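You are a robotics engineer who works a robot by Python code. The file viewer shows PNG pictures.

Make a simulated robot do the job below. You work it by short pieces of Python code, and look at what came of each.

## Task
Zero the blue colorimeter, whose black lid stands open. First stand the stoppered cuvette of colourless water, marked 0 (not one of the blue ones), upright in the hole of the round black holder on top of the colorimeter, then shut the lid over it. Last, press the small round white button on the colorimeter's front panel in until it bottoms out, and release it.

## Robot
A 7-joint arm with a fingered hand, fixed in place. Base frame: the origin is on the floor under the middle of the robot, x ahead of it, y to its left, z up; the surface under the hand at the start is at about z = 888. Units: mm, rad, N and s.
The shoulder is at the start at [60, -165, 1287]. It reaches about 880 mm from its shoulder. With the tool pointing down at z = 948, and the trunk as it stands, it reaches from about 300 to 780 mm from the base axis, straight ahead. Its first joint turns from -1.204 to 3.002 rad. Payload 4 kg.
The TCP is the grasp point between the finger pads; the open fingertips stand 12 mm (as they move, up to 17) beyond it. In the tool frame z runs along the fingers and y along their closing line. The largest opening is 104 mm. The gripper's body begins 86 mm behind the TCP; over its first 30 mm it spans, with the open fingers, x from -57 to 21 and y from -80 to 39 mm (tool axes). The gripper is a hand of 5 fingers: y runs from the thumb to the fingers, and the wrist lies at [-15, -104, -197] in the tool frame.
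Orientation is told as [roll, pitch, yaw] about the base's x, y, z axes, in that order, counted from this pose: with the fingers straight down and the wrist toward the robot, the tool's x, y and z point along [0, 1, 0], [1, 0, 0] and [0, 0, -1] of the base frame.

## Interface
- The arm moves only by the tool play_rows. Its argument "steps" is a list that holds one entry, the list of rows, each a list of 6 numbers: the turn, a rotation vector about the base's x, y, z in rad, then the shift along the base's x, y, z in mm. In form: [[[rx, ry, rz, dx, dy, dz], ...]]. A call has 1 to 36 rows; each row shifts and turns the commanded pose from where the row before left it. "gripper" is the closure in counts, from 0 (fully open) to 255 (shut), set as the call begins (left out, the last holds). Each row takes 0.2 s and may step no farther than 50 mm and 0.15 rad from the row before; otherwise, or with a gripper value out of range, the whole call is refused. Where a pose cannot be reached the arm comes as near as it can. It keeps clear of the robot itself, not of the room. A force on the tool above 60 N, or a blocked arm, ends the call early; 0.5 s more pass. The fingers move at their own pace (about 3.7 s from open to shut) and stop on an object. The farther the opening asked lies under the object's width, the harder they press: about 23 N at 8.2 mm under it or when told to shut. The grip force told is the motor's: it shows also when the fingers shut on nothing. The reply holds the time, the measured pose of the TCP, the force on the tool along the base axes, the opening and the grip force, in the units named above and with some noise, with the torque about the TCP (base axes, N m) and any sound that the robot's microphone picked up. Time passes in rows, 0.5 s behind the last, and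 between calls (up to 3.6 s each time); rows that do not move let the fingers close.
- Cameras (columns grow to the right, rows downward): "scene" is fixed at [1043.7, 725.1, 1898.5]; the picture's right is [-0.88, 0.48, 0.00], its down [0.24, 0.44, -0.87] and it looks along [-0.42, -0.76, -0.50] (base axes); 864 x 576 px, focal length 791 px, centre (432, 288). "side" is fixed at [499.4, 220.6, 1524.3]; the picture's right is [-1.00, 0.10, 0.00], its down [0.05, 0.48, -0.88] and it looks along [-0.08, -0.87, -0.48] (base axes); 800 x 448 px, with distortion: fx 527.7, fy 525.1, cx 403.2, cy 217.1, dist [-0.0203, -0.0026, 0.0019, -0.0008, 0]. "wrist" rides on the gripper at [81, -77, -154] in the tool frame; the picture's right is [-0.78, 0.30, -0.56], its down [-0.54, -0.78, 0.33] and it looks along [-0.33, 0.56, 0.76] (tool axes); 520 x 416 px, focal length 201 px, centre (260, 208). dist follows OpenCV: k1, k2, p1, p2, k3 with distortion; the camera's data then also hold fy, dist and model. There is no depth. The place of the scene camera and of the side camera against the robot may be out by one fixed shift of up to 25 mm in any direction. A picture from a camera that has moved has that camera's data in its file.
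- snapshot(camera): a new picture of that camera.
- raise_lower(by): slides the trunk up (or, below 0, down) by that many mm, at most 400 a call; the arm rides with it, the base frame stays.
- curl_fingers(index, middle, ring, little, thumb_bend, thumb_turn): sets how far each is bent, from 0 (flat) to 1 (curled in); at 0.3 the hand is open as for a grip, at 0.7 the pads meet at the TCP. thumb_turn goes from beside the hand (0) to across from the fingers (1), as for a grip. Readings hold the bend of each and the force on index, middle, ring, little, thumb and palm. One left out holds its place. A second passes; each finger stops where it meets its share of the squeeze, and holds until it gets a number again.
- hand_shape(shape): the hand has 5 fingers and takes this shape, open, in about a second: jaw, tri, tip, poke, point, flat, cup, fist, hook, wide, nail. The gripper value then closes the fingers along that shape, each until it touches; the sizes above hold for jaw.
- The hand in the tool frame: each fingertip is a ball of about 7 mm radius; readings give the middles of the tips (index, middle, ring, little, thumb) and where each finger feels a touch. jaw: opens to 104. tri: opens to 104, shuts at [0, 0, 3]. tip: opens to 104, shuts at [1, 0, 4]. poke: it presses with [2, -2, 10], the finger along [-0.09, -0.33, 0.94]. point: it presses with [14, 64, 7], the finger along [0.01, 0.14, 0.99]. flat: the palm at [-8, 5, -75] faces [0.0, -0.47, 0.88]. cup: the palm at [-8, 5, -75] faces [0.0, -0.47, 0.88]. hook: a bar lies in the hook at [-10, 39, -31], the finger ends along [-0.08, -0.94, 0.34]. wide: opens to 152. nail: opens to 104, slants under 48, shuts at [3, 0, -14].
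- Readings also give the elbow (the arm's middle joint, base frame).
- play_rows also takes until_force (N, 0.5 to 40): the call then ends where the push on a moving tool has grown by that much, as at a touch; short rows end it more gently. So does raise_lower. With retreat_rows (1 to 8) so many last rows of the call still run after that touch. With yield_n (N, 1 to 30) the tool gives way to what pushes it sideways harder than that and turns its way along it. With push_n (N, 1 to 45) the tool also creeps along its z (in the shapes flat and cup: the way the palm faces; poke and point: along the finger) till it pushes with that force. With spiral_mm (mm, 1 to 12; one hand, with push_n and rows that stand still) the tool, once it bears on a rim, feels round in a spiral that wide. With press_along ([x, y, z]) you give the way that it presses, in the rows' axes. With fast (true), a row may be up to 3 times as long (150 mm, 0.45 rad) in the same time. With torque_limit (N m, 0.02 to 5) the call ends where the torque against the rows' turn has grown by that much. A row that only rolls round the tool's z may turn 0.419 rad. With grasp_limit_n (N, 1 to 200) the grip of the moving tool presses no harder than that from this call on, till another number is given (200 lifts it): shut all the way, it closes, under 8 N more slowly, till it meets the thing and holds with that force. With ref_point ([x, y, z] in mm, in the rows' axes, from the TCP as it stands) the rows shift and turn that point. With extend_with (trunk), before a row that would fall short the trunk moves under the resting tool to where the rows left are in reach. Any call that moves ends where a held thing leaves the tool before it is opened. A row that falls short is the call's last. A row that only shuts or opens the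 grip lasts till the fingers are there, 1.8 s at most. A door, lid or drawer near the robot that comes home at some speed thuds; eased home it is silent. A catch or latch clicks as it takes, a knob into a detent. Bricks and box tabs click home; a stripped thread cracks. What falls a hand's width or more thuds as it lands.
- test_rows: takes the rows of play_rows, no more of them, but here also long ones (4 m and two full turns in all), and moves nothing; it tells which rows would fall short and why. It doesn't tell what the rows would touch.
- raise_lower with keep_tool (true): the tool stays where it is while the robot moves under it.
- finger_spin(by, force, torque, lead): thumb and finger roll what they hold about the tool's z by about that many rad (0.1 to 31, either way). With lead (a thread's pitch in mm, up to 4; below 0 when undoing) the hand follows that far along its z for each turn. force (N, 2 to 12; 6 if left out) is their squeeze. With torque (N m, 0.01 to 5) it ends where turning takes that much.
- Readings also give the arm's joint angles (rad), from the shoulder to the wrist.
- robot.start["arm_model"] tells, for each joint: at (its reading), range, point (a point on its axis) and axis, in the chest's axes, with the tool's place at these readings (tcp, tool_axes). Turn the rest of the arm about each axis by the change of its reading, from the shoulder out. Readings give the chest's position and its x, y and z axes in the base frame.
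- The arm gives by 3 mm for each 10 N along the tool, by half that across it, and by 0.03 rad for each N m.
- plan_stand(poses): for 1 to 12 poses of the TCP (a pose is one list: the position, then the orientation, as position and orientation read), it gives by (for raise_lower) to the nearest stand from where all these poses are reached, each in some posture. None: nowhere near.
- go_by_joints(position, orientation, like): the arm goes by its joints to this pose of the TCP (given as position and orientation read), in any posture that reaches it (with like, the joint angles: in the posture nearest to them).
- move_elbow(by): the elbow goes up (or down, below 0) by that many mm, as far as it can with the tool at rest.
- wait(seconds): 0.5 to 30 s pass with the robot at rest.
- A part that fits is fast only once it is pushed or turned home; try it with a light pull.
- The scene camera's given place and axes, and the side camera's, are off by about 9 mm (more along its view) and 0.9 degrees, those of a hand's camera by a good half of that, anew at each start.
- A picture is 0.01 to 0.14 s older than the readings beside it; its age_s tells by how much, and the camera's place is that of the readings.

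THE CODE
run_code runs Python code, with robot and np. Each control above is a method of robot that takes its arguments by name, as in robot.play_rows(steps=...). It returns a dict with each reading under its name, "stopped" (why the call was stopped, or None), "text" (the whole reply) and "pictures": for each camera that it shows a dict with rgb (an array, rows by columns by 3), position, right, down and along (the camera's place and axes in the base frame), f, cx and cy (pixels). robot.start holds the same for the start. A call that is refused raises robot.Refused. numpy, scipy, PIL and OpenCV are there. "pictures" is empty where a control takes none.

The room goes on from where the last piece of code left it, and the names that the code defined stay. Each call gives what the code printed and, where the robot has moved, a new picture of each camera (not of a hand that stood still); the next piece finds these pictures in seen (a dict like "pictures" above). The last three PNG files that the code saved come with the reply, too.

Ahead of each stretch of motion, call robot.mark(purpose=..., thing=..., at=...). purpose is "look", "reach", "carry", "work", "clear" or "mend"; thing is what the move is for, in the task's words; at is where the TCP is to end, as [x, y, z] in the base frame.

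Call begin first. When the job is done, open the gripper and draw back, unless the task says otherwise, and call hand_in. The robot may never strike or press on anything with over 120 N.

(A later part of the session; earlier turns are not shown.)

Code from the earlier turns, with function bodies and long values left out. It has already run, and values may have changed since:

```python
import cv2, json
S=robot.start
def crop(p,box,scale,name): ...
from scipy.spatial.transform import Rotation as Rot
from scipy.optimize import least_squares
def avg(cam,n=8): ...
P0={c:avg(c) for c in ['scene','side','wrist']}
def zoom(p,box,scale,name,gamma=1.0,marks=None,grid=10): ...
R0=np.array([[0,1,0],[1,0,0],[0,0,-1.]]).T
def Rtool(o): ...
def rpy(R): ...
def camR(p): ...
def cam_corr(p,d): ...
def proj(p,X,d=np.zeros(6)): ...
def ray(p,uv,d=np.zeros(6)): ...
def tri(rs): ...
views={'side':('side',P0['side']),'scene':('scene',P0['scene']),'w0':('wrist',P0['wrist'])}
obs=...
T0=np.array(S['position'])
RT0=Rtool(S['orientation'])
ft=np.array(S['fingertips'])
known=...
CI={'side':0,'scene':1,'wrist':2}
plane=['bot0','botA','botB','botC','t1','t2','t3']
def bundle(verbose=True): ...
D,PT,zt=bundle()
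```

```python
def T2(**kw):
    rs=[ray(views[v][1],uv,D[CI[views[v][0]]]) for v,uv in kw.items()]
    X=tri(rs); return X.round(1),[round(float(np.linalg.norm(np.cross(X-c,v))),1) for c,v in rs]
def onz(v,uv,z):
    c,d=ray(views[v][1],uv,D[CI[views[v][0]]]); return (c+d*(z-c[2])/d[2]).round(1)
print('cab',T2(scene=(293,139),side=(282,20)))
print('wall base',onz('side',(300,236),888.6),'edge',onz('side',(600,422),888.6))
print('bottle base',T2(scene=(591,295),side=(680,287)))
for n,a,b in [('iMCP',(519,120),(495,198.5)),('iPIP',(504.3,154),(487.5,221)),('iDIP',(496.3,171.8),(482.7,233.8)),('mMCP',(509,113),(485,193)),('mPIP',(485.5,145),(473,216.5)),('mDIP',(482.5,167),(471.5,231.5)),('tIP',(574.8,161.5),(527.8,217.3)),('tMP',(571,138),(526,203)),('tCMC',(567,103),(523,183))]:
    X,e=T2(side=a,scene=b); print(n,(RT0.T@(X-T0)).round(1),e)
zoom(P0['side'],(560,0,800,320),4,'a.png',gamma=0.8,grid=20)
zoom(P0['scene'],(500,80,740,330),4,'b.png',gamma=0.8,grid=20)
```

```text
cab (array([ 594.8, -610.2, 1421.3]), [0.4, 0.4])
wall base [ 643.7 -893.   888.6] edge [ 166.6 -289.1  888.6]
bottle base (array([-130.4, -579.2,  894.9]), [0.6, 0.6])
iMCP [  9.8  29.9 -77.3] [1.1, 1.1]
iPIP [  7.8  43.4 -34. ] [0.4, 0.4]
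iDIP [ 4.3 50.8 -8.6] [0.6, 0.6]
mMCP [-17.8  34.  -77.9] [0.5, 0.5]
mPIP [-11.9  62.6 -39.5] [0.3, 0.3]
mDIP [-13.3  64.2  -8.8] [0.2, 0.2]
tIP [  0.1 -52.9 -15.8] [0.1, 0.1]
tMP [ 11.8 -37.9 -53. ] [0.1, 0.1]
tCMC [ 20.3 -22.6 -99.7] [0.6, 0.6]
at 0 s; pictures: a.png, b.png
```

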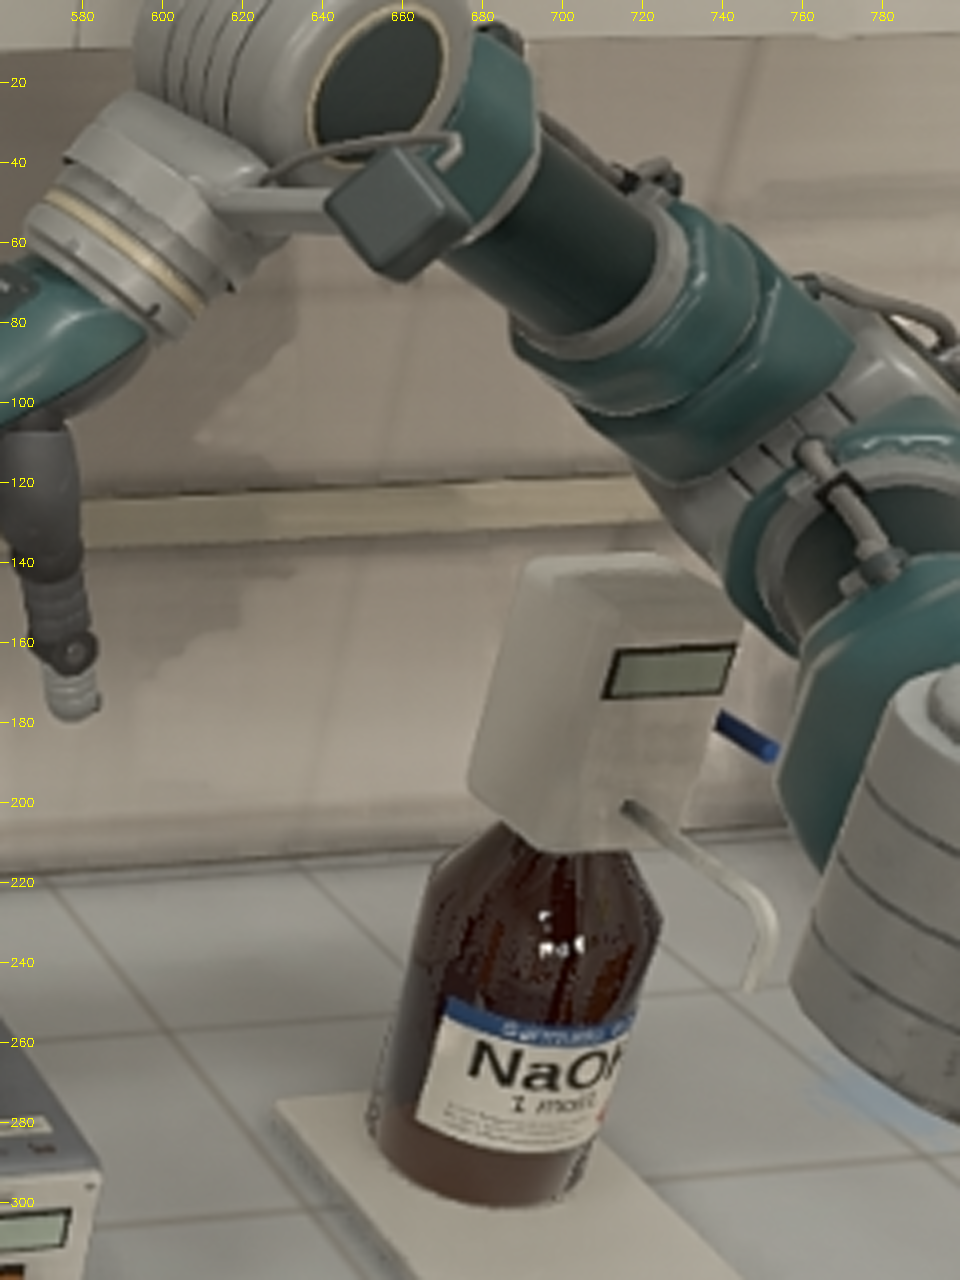

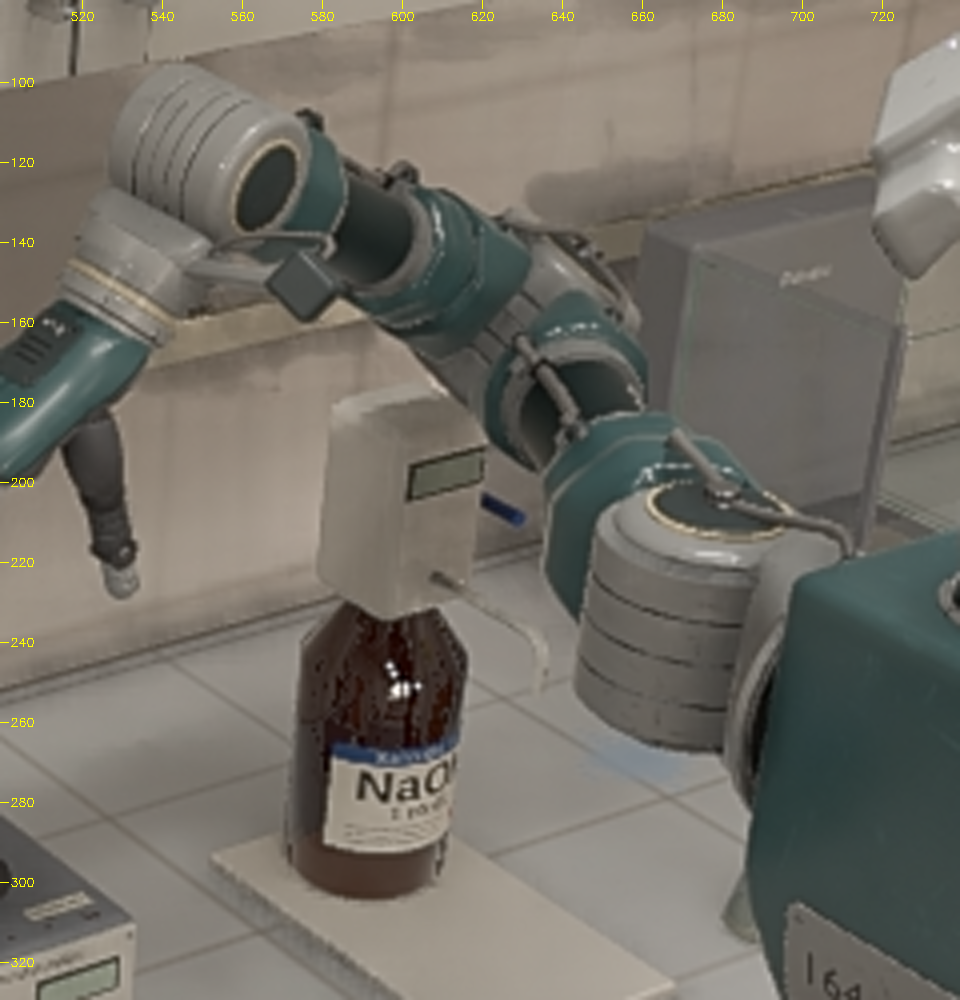

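```python
print('disp lcd',T2(side=(727,167.5),scene=(611,198)))
print('disp top',T2(side=(691,140),scene=(584,180)))
AM=S['arm_model']
q0=np.array(AM['at']);AP=np.array(AM['point']);AX=np.array(AM['axis']);AX/=np.linalg.norm(AX,axis=1)[:,None]
QR=np.array(AM['range'])
chestP=np.array(S['chest position']);chestR=np.array(S['chest axes']).T
def fk(q,dz=0):
    R=np.eye(3);t=np.zeros(3);pts=[]
    for i in range(7):
        pts.append(R@AP[i]+t)
        Ri=Rot.from_rotvec(AX[i]*(q[i]-q0[i])).as_matrix()
        t=t+R@(AP[i]-Ri@AP[i]);R=R@Ri
    f=lambda p: chestR@p+chestP+[0,0,dz]
    return f(R@np.array(AM['tcp'])+t),chestR@R@np.array(AM['tool_axes']).T,[f(p) for p in pts]
def ik(P,R,qi,dz=0,w=3):
    def r(q):
        p,Rr,_=fk(q,dz)
        return np.r_[p-P,200*Rot.from_matrix(Rr@R.T).as_rotvec(),w*(q-qi)]
    s=least_squares(r,np.clip(qi,QR[:,0]+1e-3,QR[:,1]-1e-3),bounds=(QR[:,0],QR[:,1]))
    return s.x,np.linalg.norm(s.fun[:6])
def simpath(P,R,q,targets,dz=0,n=10,show=False):
    for P1,o in targets:
        R1=Rtool(o);rv=Rot.from_matrix(R1@R.T).as_rotvec()
        for s in np.linspace(0,1,n+1)[1:]:
            q,e=ik(P+(np.array(P1)-P)*s,Rot.from_rotvec(rv*s).as_matrix()@R,q,dz)
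            if show: print('   ',fk(q,dz)[2][3].round(0),round(e,1))
        pts=fk(q,dz)[2]
        print(P1,o,'q',q.round(2),'err',round(e,1),'elbow',pts[3].round(0),'wrist',pts[5].round(0))
        P=np.array(P1,float);R=R1
    return q
for o in ([0,0,0],[-0.5,0,0],[-0.7,0,0],[0,0,-1.57]):
    print('--')
    simpath(T0,RT0,q0,[([597,-351,941],o),([478,-539,1070],o),([478,-539,1028],o),([479,-677,1085],[0,0,0]),([479,-512,1072],[-0.5,0,0]),([510,-400,960],[-0.3,0.3,-1.2])])
print(Rtool([-0.5,0,0]).round(2))
```

```text
disp lcd (array([-111.9, -528.1, 1180.9]), [0.8, 0.8])
disp top (array([ -77.6, -586.9, 1209.9]), [1.8, 1.8])
--
[597, -351, 941] [0, 0, 0] q [ 1.18  1.16 -1.49  1.55  1.05 -0.72  0.61] err 0.0 elbow [ 203. -468. 1230.] wrist [ 493. -366. 1138.]
[478, -539, 1070] [0, 0, 0] q [ 1.3   1.64 -1.38  1.55  1.66 -0.85 -0.12] err 0.0 elbow [  58. -506. 1292.] wrist [ 374. -554. 1267.]
[478, -539, 1028] [0, 0, 0] q [ 1.24  1.62 -1.45  1.53  1.68 -0.73 -0.13] err 0.0 elbow [  63. -506. 1289.] wrist [ 374. -554. 1225.]
[479, -677, 1085] [0, 0, 0] q [ 1.36  1.46 -1.34  0.88  1.92 -1.05 -0.68] err 0.0 elbow [ 117. -501. 1281.] wrist [ 375. -692. 1282.]
[479, -512, 1072] [-0.5, 0, 0] q [ 1.29  1.61 -1.41  1.91  0.84 -1.    0.38] err 0.0 elbow [  65. -506. 1290.] wrist [ 375. -431. 1252.]
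[510, -400, 960] [-0.3, 0.3, -1.2] q [ 1.2   1.04 -1.37  1.45  1.05 -1.68  1.46] err 0.0 elbow [ 236. -449. 1224.] wrist [ 535. -344. 1175.]
--
[597, -351, 941] [-0.5, 0, 0] q [ 1.14  1.02 -1.48  1.66  0.49 -1.15  0.78] err 0.0 elbow [ 238. -444. 1207.] wrist [ 493. -270. 1121.]
[478, -539, 1070] [-0.5, 0, 0] q [ 1.25  1.63 -1.38  1.84  0.88 -0.94  0.31] err 0.0 elbow [  59. -506. 1292.] wrist [ 374. -458. 1250.]
[478, -539, 1028] [-0.5, 0, 0] q [ 1.2   1.61 -1.45  1.82  0.78 -0.85  0.41] err 0.0 elbow [  67. -505. 1288.] wrist [ 374. -458. 1208.]
[479, -677, 1085] [0, 0, 0] q [ 1.34  1.46 -1.31  0.88  1.92 -1.05 -0.68] err 0.0 elbow [ 117. -501. 1280.] wrist [ 375. -692. 1282.]
[479, -512, 1072] [-0.5, 0, 0] q [ 1.26  1.61 -1.38  1.91  0.84 -1.    0.38] err 0.0 elbow [  65. -506. 1290.] wrist [ 375. -431. 1252.]
[510, -400, 960] [-0.3, 0.3, -1.2] q [ 1.18  1.04 -1.35  1.45  1.04 -1.69  1.46] err 0.0 elbow [ 236. -449. 1221.] wrist [ 535. -344. 1175.]
--
[597, -351, 941] [-0.7, 0, 0] q [ 1.12  0.94 -1.51  1.65  0.33 -1.31  0.77] err 0.0 elbow [ 254. -428. 1195.] wrist [ 493. -235. 1101.]
[478, -539, 1070] [-0.7, 0, 0] q [ 1.23  1.6  -1.42  1.92  0.61 -1.04  0.42] err 0.0 elbow [  69. -505. 1288.] wrist [ 374. -423. 1230.]
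[478, -539, 1028] [-0.7, 0, 0] q [ 1.17  1.57 -1.48  1.89  0.5  -0.98  0.54] err 0.0 elbow [  78. -505. 1282.] wrist [ 374. -423. 1188.]
[479, -677, 1085] [0, 0, 0] q [ 1.34  1.46 -1.3   0.88  1.92 -1.05 -0.68] err 0.0 elbow [ 117. -501. 1280.] wrist [ 375. -692. 1282.]
[479, -512, 1072] [-0.5, 0, 0] q [ 1.26  1.61 -1.38  1.91  0.84 -1.    0.38] err 0.0 elbow [  65. -506. 1290.] wrist [ 375. -431. 1252.]
[510, -400, 960] [-0.3, 0.3, -1.2] q [ 1.18  1.04 -1.34  1.45  1.04 -1.69  1.46] err 0.0 elbow [ 236. -449. 1221.] wrist [ 535. -344. 1175.]
--
[597, -351, 941] [0, 0, -1.57] q [ 1.16  0.77 -1.35  1.3   0.75 -1.75  2.08] err 0.0 elbow [ 298. -387. 1189.] wrist [ 582. -247. 1138.]
[478, -539, 1070] [0, 0, -1.57] q [ 1.25  1.36 -1.25  1.61  0.87 -1.73  1.76] err 0.0 elbow [ 148. -493. 1265.] wrist [ 463. -435. 1267.]
[478, -539, 1028] [0, 0, -1.57] q [ 1.18  1.35 -1.29  1.6   0.86 -1.64  1.82] err 0.0 elbow [ 149. -492. 1257.] wrist [ 463. -435. 1225.]
[479, -677, 1085] [0, 0, 0] q [ 1.25  1.45 -1.19  0.88  1.89 -1.06 -0.68] err 0.1 elbow [ 118. -500. 1276.] wrist [ 375. -692. 1282.]
[479, -512, 1072] [-0.5, 0, 0] q [ 1.15  1.62 -1.27  1.91  0.84 -1.    0.39] err 0.0 elbow [  65. -505. 1292.] wrist [ 375. -431. 1252.]
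[510, -400, 960] [-0.3, 0.3, -1.2] q [ 1.11  1.03 -1.23  1.45  0.99 -1.73  1.44] err 0.0 elbow [ 234. -447. 1209.] wrist [ 535. -344. 1175.]
[[ 0.    1.    0.  ]
 [ 0.88  0.   -0.48]
 [-0.48  0.   -0.88]]
at 0 s; pictures: none, as the robot has not moved
```

```python
robot.mark(purpose='reach',thing='stoppered cuvette of colourless water, marked 0',at=[597.6,-349.5,943])
r=robot.hand_shape(shape='tip')
print(r['text'])
P1={c:avg(c,4) for c in ['scene','side','wrist']}
zoom(P1['side'],(465,80,605,200),8,'a.png',gamma=0.8)
zoom(P1['scene'],(450,150,560,255),9,'b.png',gamma=0.8)
```

```text
time_s: 0.9
position: [275.6, -386.6, 1253.1]
orientation: [-0.001, -0.002, 0.0]
force: [-0.4, -0.5, -0.3]
wrist_torque: [-0.02, 0.01, -0.01]
opening: 103.1
grip_force: 0.0
shape: tip
bend: [0.31, 0.9, 0.92, 0.92, 0.3, 0.97]
finger forces: [0.1, 0.1, 0.0, 0.1, 0.1, 0.1]
fingertips: [[0.0, 57.9, 3.2], [-8.4, -3.2, -43.2], [-24.6, -7.1, -50.0], [-35.7, -8.3, -54.6], [0.3, -59.3, 2.4]]
joint angles: [1.595, 2.107, -0.932, 2.306, 1.85, -1.433, 0.279]
elbow: [-100.9, -467.1, 1295.3]
trunk travel left (down, up): [-782.0, 128.0]
chest position: [-0.8, -4.8, 1288.1]
chest axes: [[1.0, 0.0, 0.0002], [0.0, 1.0, 0.0038], [-0.0002, -0.0038, 1.0]]
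at 1 s; pictures: scene, wrist, side, a.png, b.png
```

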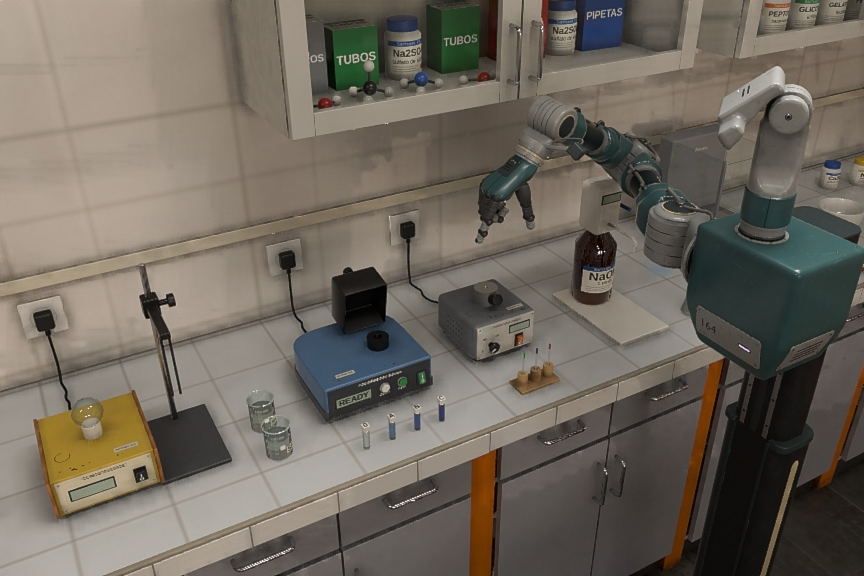

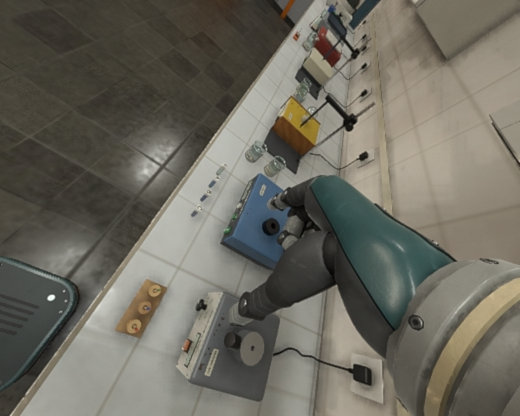

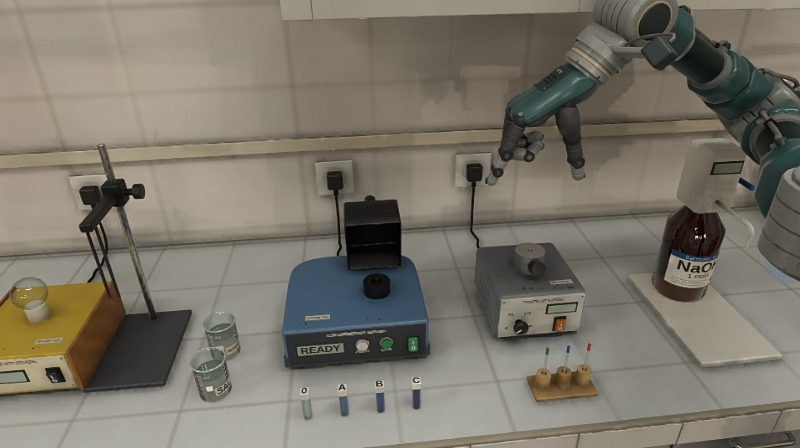

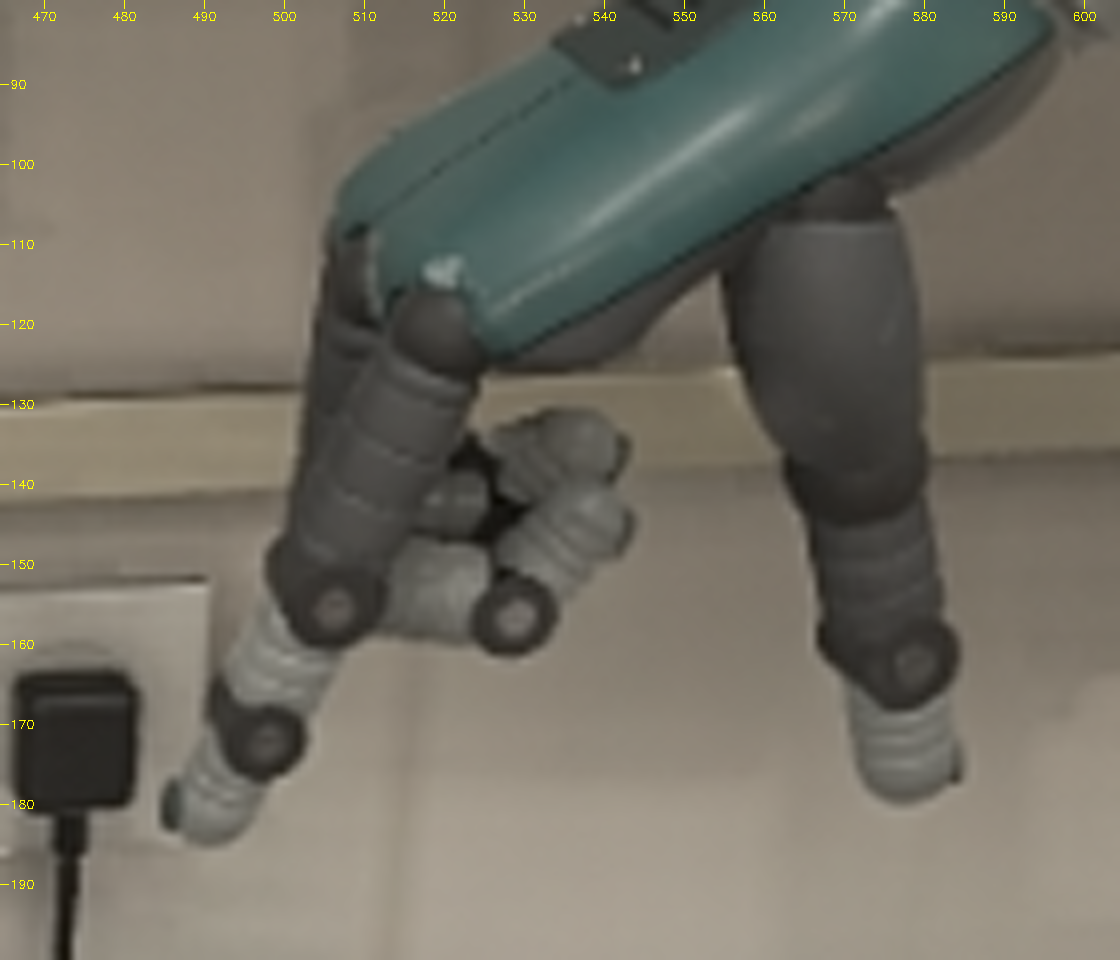

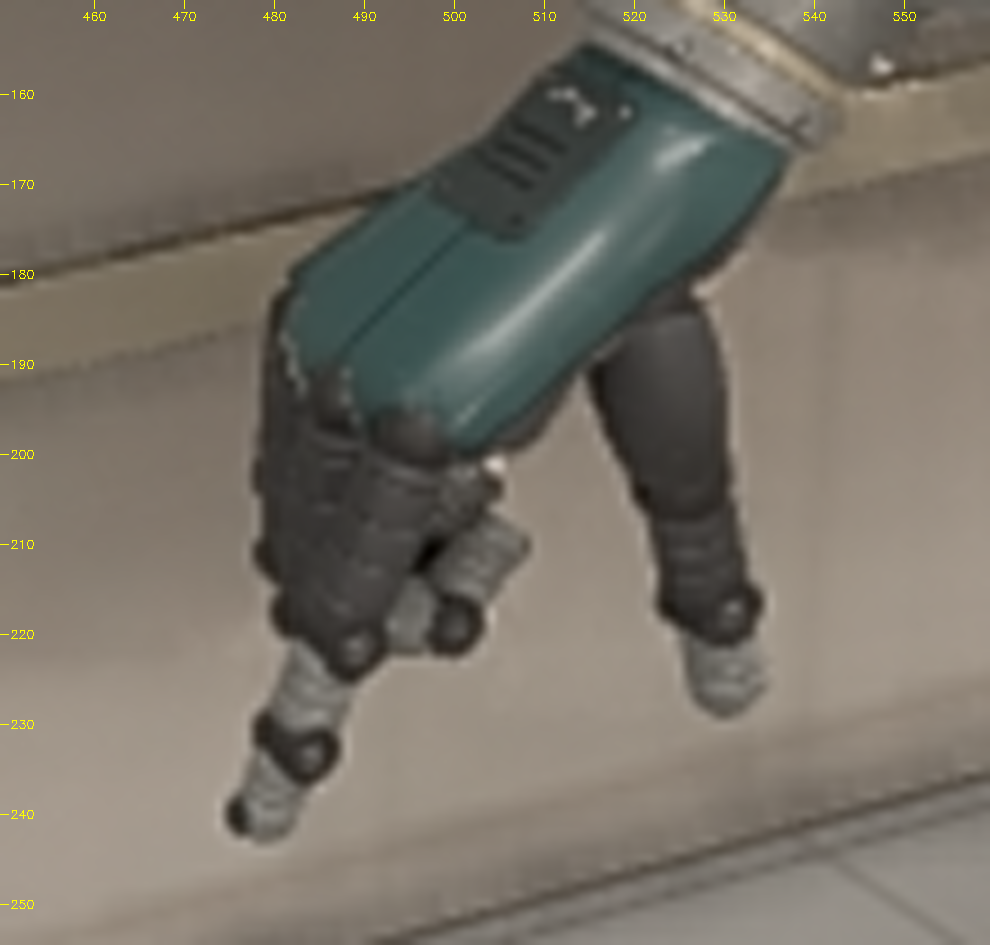

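```python
last=r
def cur(): return np.array(last['position']),Rtool(last['orientation'])
def ease(n):
    s=np.linspace(0,1,n+1); return 0.5-0.5*np.cos(np.pi*s)
def rows_from(Ps,Rs):
    return [list(map(float,np.r_[Rot.from_matrix(Rs[i+1]@Rs[i].T).as_rotvec(),Ps[i+1]-Ps[i]])) for i in range(len(Ps)-1)]
def bez(pts,s):
    pts=[np.array(p,float) for p in pts]
    while len(pts)>1: pts=[a*(1-s)+b*s for a,b in zip(pts,pts[1:])]
    return pts[0]
def path(P1,o1,n,via=(),start=None):
    P,R=start if start is not None else cur()
    R1=R if o1 is None else (Rtool(o1) if np.ndim(o1)==1 else o1)
    rv=Rot.from_matrix(R1@R.T).as_rotvec(); ss=ease(n)
    return rows_from([bez([P,*via,P1],s) for s in ss],[Rot.from_rotvec(rv*s).as_matrix()@R for s in ss])
def play(rows,**kw):
    global last
    last=robot.play_rows(steps=[rows],**kw); print(last['text']); return last
OG=[-0.5,0,0]
rows=path([597.6,-349.8,990],OG,18,via=[[590,-350,1150]])
print(np.abs(np.array(rows)).max(0),np.linalg.norm(np.array(rows)[:,3:],axis=1).max())
print(robot.test_rows(steps=[rows])['text'])
r=play(rows,gripper=160)
```

```text
[ 0.04332521  0.00017003  0.00004333 35.63756132  4.11733158 23.38440475] 40.54405798281969
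every row is in reach
fingertips at the last pose, as now bent (base frame): [[656.0, -350.0, 987.0], [595.0, -336.0, 1032.0], [591.0, -347.0, 1046.0], [589.0, -354.0, 1056.0], [539.0, -350.0, 988.0]]
time_s: 5.5
position: [597.0, -348.9, 990.0]
orientation: [-0.496, 0.005, -0.003]
force: [-0.1, -0.1, 1.0]
wrist_torque: [-0.01, 0.03, 0.01]
opening: 39.8
grip_force: 0.0
shape: tip
bend: [0.55, 0.93, 0.95, 0.96, 0.55, 1.0]
finger forces: [0.1, 0.0, 0.0, 0.0, 0.0, 0.0]
fingertips: [[1.2, 26.0, 3.9], [-9.1, -3.9, -46.5], [-24.8, -7.3, -54.4], [-36.5, -7.5, -61.7], [-0.1, -28.1, 3.6]]
joint angles: [1.108, 1.042, -1.299, 1.738, 0.543, -1.276, 0.667]
elbow: [231.8, -451.2, 1208.5]
joints allow a turn about the tool's z of: [1.222, -3.142]
trunk travel left (down, up): [-782.0, 128.0]
chest position: [3.3, -3.6, 1285.8]
chest axes: [[1.0, 0.0, -0.0023], [0.0, 1.0, 0.0034], [0.0023, -0.0034, 1.0]]
at 6 s; pictures: scene, wrist, side
```

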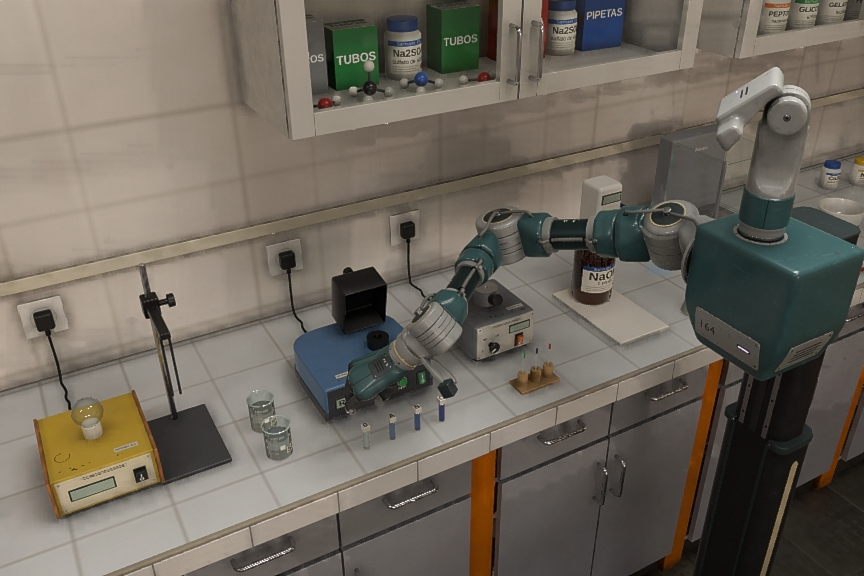

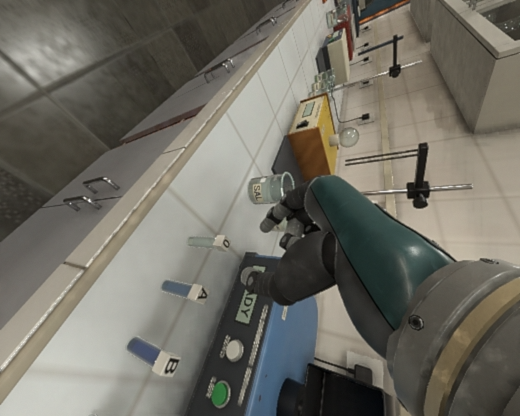

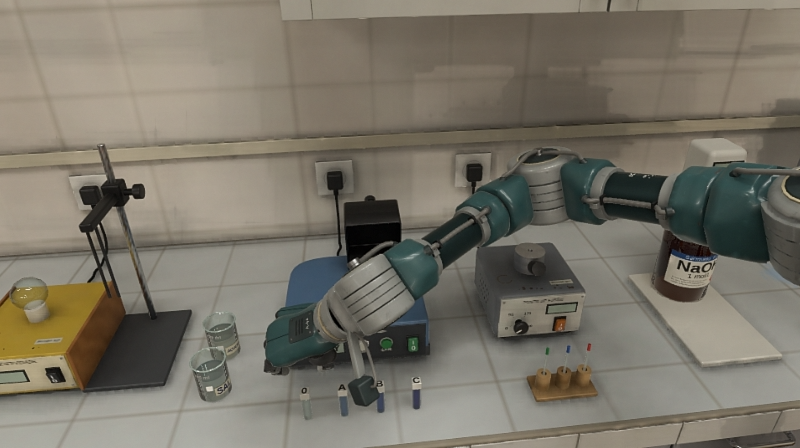

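```python
def still(n=6):
    rs=[robot.snapshot(camera='wrist') for i in range(n)]
    return rs
P2={c:avg(c,6) for c in ['scene','side','wrist']}
rs=still(); print([k for k in rs[0]])
st2=last
mk=[proj(P2['wrist'],PT[n],D[2]) for n in PT]
T,R=cur(); ftw=[T+R@np.array(f) for f in last['fingertips']]
mk+= [proj(P2['wrist'],X,D[2]) for X in (ftw[0],ftw[4])]
zoom(P2['wrist'],(175,195,305,310),9,'a.png',marks=mk)
zoom(P2['wrist'],(115,270,275,416),7,'b.png',marks=mk)
zoom(P2['scene'],(335,350,425,455),10,'c.png',gamma=0.7,marks=[proj(P2['scene'],X,D[1]) for X in (ftw[0],ftw[4])])
```

```text
['stopped', 'text', 'taken', 'pictures']
at 6 s; pictures: a.png, b.png, c.png
```

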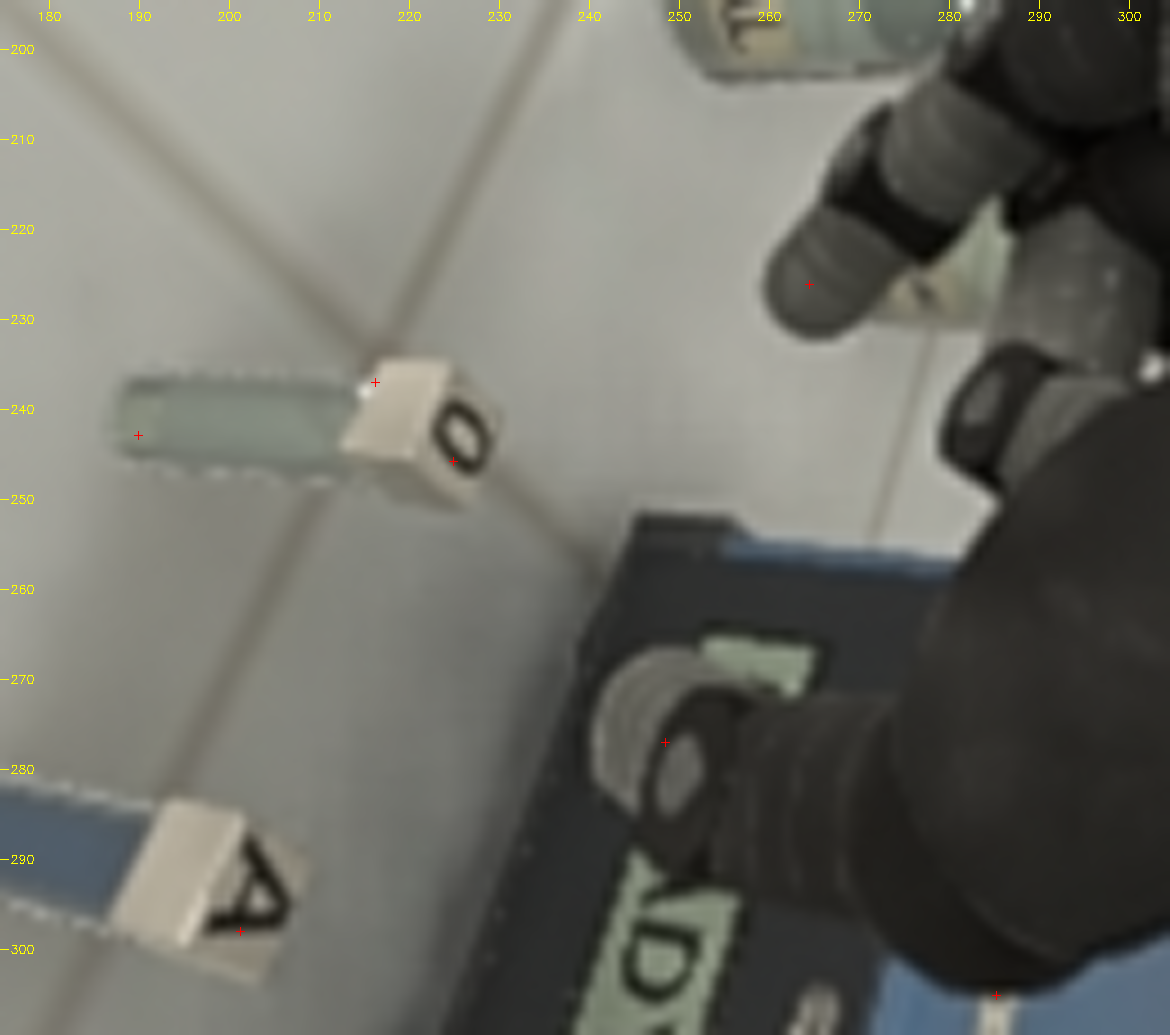

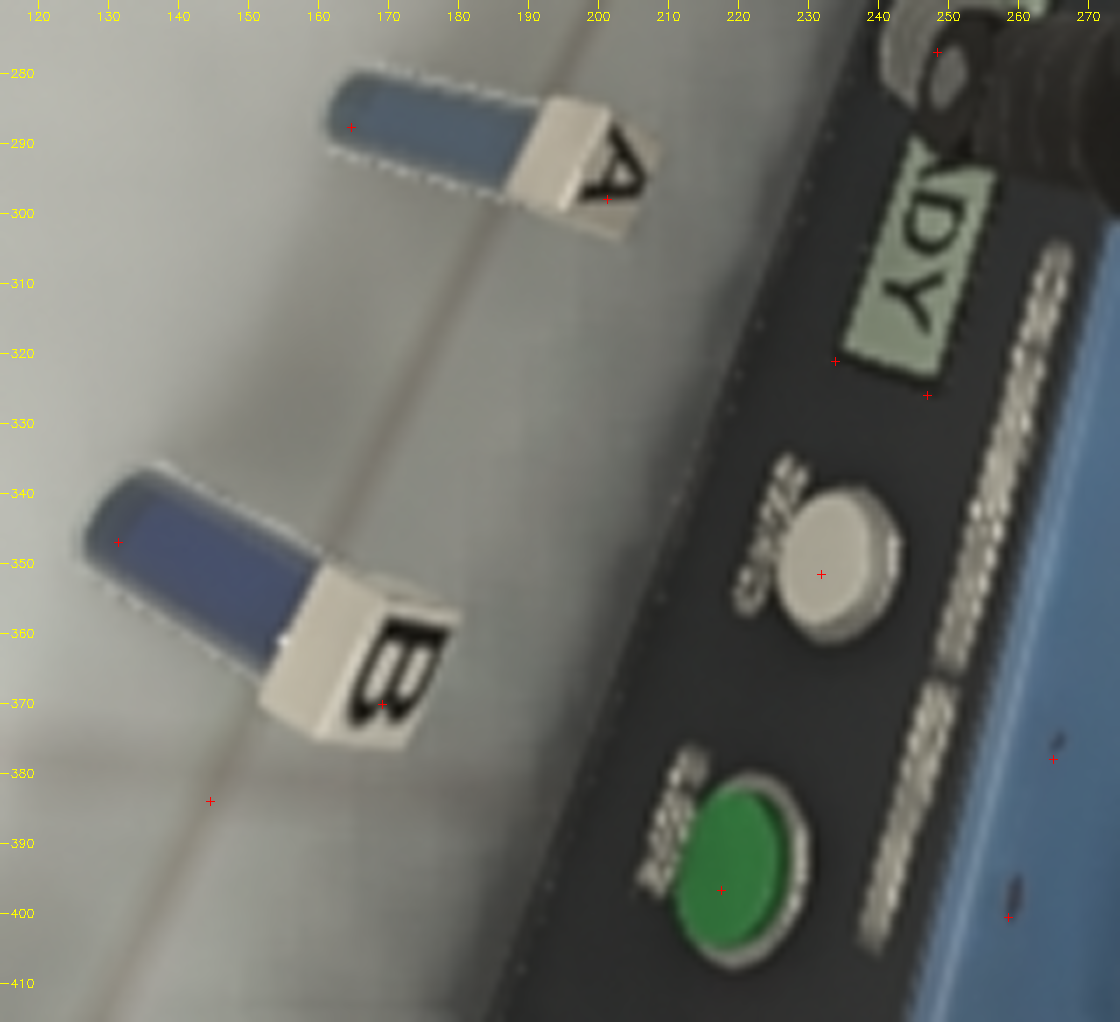

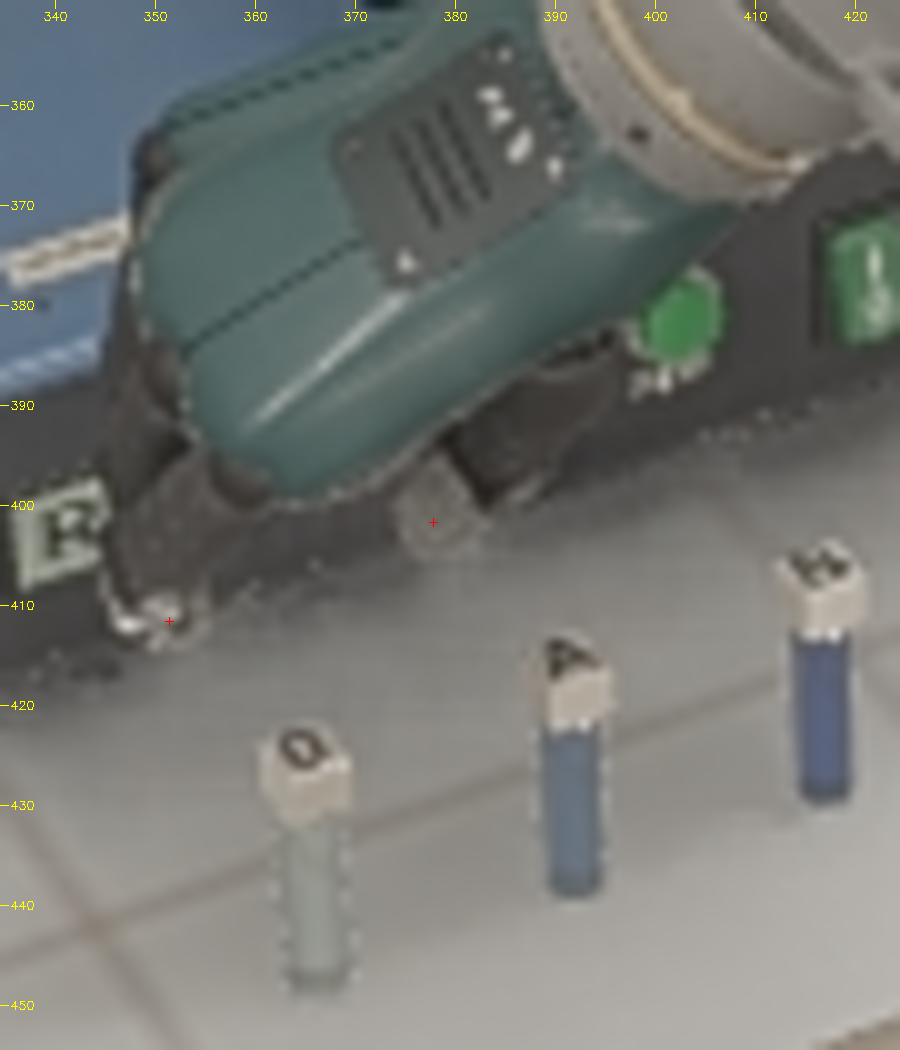

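```python
def zz(box,sc,X,Y): return (box[0]+X/sc-0.5,box[1]+Y/sc-0.5)
for s_ in rs: print(s_['pictures']['wrist']['position'],s_['pictures']['wrist']['along'])
print(last['pictures'].keys())
def camtool(p,r_):
    T=np.array(r_['position']);R=Rtool(r_['orientation']); return R.T@(p['position']-T),R.T@camR(p)
for p,r_ in ((S['pictures']['wrist'],S),(P0['wrist'],S),(P2['wrist'],st2),(seen['wrist'],st2)):
    a,b=camtool(p,r_);print(a.round(2),b.T.round(4).tolist())
views['w2']=('wrist',P2['wrist'])
A=lambda X,Y: zz((175,195),9,X,Y); B=lambda X,Y: zz((115,270),7,X,Y)
for n,uv in dict(cap0=A(461,438),capA=A(247,897),capB=B(391,669),bot0=A(135,419),botA=B(352,110),botB=B(122,512),white=B(826,559),green=B(728,868),t1=A(379,358),t2=B(216,778),dispTR=B(934,379),dispBR=B(839,349),spot1=B(1059,741),spot2=B(1015,895)).items():
    obs[n]['w2']=uv
known+= [(ftw[0],{'w2':A(816,287)}),(ftw[4],{'w2':A(674,733),'scene':(378.3,401.3)})]
D,PT,zt=bundle()
```

```text
[ 521.  -203.9 1087.5] [ 0.5521 -0.6568 -0.5137]
[ 521.  -203.9 1087.5] [ 0.5521 -0.6568 -0.5137]
[ 521.  -203.9 1087.5] [ 0.5521 -0.6568 -0.5137]
[ 521.  -203.9 1087.5] [ 0.5521 -0.6568 -0.5137]
[ 521.  -203.9 1087.5] [ 0.5521 -0.6568 -0.5137]
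[ 521.  -203.9 1087.5] [ 0.5521 -0.6568 -0.5137]
dict_keys([])
[  81.65  -76.2  -152.43] [[-0.7759, 0.2962, -0.557], [-0.5347, -0.7773, 0.3315], [-0.3348, 0.555, 0.7615]]
[  81.65  -76.2  -152.43] [[-0.7759, 0.2962, -0.557], [-0.5347, -0.7773, 0.3315], [-0.3348, 0.555, 0.7615]]
[  81.11  -76.92 -154.31] [[-0.7763, 0.2963, -0.5564], [-0.5352, -0.7762, 0.3334], [-0.333, 0.5566, 0.7611]]
[  81.11  -76.92 -154.31] [[-0.7763, 0.2963, -0.5564], [-0.5352, -0.7762, 0.3334], [-0.333, 0.5566, 0.7611]]
cost 24.45326473824572 n 118
[[ -6.116  -13.0683  -2.0343   0.0008  -0.0001   0.0182]
 [ -4.0561  -9.4507  -8.8562  -0.0015  -0.0001   0.0092]
 [ -0.4614  -2.5097  -5.2245   0.0053  -0.002    0.0015]] [ 4.6 -2.2 11.5] 887.8946146359299
cap0 [ 599.8 -349.6  944.6] [0.9 1.6 1.3] {'side': [0.1, -0.1], 'scene': [0.0, -0.2], 'w0': [0.1, 0.1], 'w2': [-0.2, -0.1]}
capA [ 544.9 -349.6  944. ] [0.8 1.5 1.3] {'side': [-0.1, -0.0], 'scene': [-0.1, -0.0], 'w0': [-0.3, 0.1], 'w2': [-0.1, 0.2]}
capB [ 490.4 -349.6  944.3] [0.7 1.5 1.3] {'side': [-0.3, 0.1], 'scene': [-0.2, -0.1], 'w0': [-0.0, -0.0], 'w2': [-0.1, 0.1]}
capC [ 434.9 -349.9  944.2] [0.8 1.5 1.3] {'side': [0.0, -0.0], 'scene': [0.0, 0.0], 'w0': [-0.0, 0.1]}
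bot0 [ 599.8 -349.6  887.9] [0.9 1.6 1.3] {'side': [0.3, -0.0], 'scene': [0.2, 0.4], 'w0': [-0.1, 0.4], 'w2': [0.5, -0.4]}
botA [ 544.8 -349.6  888. ] [0.8 1.5 1.3] {'side': [0.2, 0.1], 'scene': [0.1, 0.2], 'w0': [-0.0, 0.1], 'w2': [0.3, -0.3]}
botB [ 490.4 -349.6  887.9] [0.8 1.5 1.3] {'side': [-0.2, 0.3], 'scene': [-0.1, 0.4], 'w0': [0.0, -0.1], 'w2': [0.2, 0.3]}
botC [ 434.9 -349.9  888. ] [0.8 1.5 1.3] {'side': [0.1, 0.0], 'scene': [-0.1, 0.2], 'w0': [0.2, -0.1]}
white [ 512.2 -441.5  936.3] [0.8 1.8 1.4] {'side': [0.3, -0.2], 'scene': [-0.1, -0.1], 'w0': [-0.1, -0.1], 'w2': [-0.0, -0.2]}
green [ 472.7 -439.6  937.7] [0.9 2.6 1.9] {'side': [-0.1, -0.0], 'scene': [-0.0, -0.0], 'w2': [-0.1, 0.1]}
hole [ 480.5 -538.6  995. ] [1.  1.9 1.5] {'side': [0.2, 0.1], 'scene': [-0.0, 0.1], 'w0': [0.3, -0.2]}
t1 [ 630.8 -384.8  887.8] [1.  1.7 1.3] {'side': [-0.5, 0.0], 'scene': [0.1, -0.0], 'w0': [-0.2, -0.2], 'w2': [-0.0, 0.4]}
t2 [ 464.4 -385.2  887.9] [0.8 1.6 1.3] {'side': [-0.1, 0.3], 'scene': [-0.3, -0.5], 'w0': [-0.2, 0.1], 'w2': [-0.0, 0.0]}
t3 [ 298.7 -385.2  887.8] [1.  1.7 1.3] {'side': [-0.2, -0.3], 'w0': [-0.4, 0.0]}
spot1 [ 501.  -465.4  973.3] [0.8 1.7 1.2] {'side': [-0.1, -0.2], 'scene': [0.2, 0.2], 'w0': [0.1, -0.0], 'w2': [-0.1, -0.0]}
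spot2 [ 482.  -462.1  973.3] [0.8 1.7 1.2] {'side': [-0.0, 0.1], 'scene': [-0.2, -0.1], 'w0': [0.2, -0.2], 'w2': [-0.1, 0.1]}
label [ 582.7 -479.1  972.4] [1.  1.9 1.5] {'side': [0.1, 0.1], 'scene': [-0.0, -0.0], 'w0': [0.2, -0.1]}
ghole [ 201.5 -558.3 1023.2] [1.1 2.1 2.2] {'side': [0.1, 0.1], 'w0': [0.1, -0.0]}
lidFL [ 527.7 -585.3 1083.7] [1.1 3.4 2.2] {'side': [0.0, -0.4], 'scene': [0.1, 0.5]}
lidFR [ 431.7 -587.6 1081.9] [1.3 3.9 2.5] {'side': [-0.0, 0.0], 'scene': [-0.0, -0.0]}
lidBL [ 529.2 -650.1 1095.8] [1.3 3.8 2.4] {'side': [-0.0, 0.2], 'scene': [-0.0, -0.2]}
lidBR [ 432.5 -652.5 1094.5] [1.5 4.4 2.7] {'side': [-0.0, 0.1], 'scene': [-0.0, -0.1]}
lidHL [ 529.7 -601.7  979.7] [1.3 3.7 2.7] {'side': [-0.0, -0.3], 'scene': [0.1, 0.3]}
lidHR [ 432.2 -603.1  979.4] [1.5 4.2 3.1] {'side': [-0.0, -0.3], 'scene': [0.1, 0.3]}
knob [ 481.2 -677.1 1084.8] [1.4 4.3 2.7] {'side': [-0.0, 0.4], 'scene': [-0.0, -0.5]}
dispTR [ 542.1 -446.1  943.4] [0.8 2.3 1.7] {'side': [-0.0, -0.2], 'scene': [0.1, -0.1], 'w2': [-0.1, -0.1]}
dispBR [ 542.4 -448.   920.8] [0.9 2.4 1.8] {'side': [0.2, 0.1], 'scene': [-0.1, -0.4], 'w2': [-0.0, -0.2]}
at 6 s; pictures: none, as the robot has not moved
```

```python
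# stopper size from its corners in the wrist picture
def fitcap(c,pts):
    def r(x):
        w,h,a=x[:3];o=[]
        Rz=Rot.from_euler('z',a).as_matrix()
        for (sx,sy,sz),uv in pts:
            o+=list(proj(P2['wrist'],c+[x[3],x[4],0]+Rz@np.array([sx*w/2,sy*w/2,-h*sz]),D[2])-uv)
        return o
    s=least_squares(r,[13,10,0,0,0]);return s.x.round(2),np.abs(s.fun).max()
print(fitcap(PT['cap0'],[((1,1,0),A(452,360)),((-1,1,0),A(418,461)),((-1,-1,0),A(470,510)),((1,-1,0),A(503,412)),((1,1,1),A(377,357)),((-1,1,1),A(340,451))]))
print(fitcap(PT['capA'],[((1,1,0),A(249,810)),((-1,1,0),A(186,950)),((-1,-1,0),A(261,986)),((1,-1,0),A(314,853)),((1,1,1),A(168,796)),((-1,1,1),A(106,923))]))
RG=Rtool(OG)
pin=np.array([0.6,-0.6,3.8])
tg=np.array([599.8,-349.6,938.8])-RG@pin
print(tg)
r=play(path(tg,OG,7))
P3={c:avg(c,6) for c in ['scene','side','wrist']}; st3=last
T,R=cur(); ftw=[T+R@np.array(f) for f in last['fingertips']]
print(ftw[0],ftw[4],camtool(P3['wrist'],last)[0])
mk=[proj(P3['wrist'],X,D[2]) for X in list(PT.values())+[ftw[0],ftw[4],(ftw[0]+ftw[4])/2]]
zoom(P3['wrist'],(195,205,305,305),10,'a.png',marks=mk)
zoom(P3['wrist'],(115,270,305,416),6,'b.png',marks=mk)
zoom(P3['scene'],(335,380,425,465),10,'c.png',gamma=0.7,marks=[proj(P3['scene'],X,D[1]) for X in (ftw[0],ftw[4])])
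```

```text
(array([12.71, 11.74,  0.06,  0.62, -0.25]), np.float64(0.6681907682728934))
(array([13.34, 11.48,  0.02,  0.5 , -1.06]), np.float64(0.6316805334169828))
[ 600.4        -348.30473249  942.42246906]
time_s: 7.2
position: [601.4, -348.0, 943.1]
orientation: [-0.501, -0.005, -0.001]
force: [0.1, 0.1, 0.0]
wrist_torque: [-0.01, -0.07, 0.01]
opening: 39.8
grip_force: 0.0
shape: tip
bend: [0.55, 0.93, 0.95, 0.96, 0.55, 1.0]
finger forces: [0.1, 0.1, 0.0, 0.0, 0.1, 0.0]
fingertips: [[1.2, 26.0, 3.9], [-9.1, -3.9, -46.5], [-24.8, -7.3, -54.4], [-36.5, -7.5, -61.7], [-0.1, -28.1, 3.6]]
joint angles: [1.049, 0.998, -1.347, 1.663, 0.459, -1.194, 0.735]
elbow: [238.1, -442.2, 1192.5]
joints allow a turn about the tool's z of: [2.618, -2.443]
trunk travel left (down, up): [-782.0, 128.0]
chest position: [3.0, -3.9, 1287.8]
chest axes: [[1.0, 0.0, -0.0025], [0.0, 1.0, 0.0033], [0.0025, -0.0033, 1.0]]
[ 627.41882657 -348.84667725  939.23298544] [ 573.31409612 -349.78871564  939.85000003] [  82.37934208  -75.77291082 -153.17143984]
at 7 s; pictures: scene, wrist, side, a.png, b.png, c.png
```

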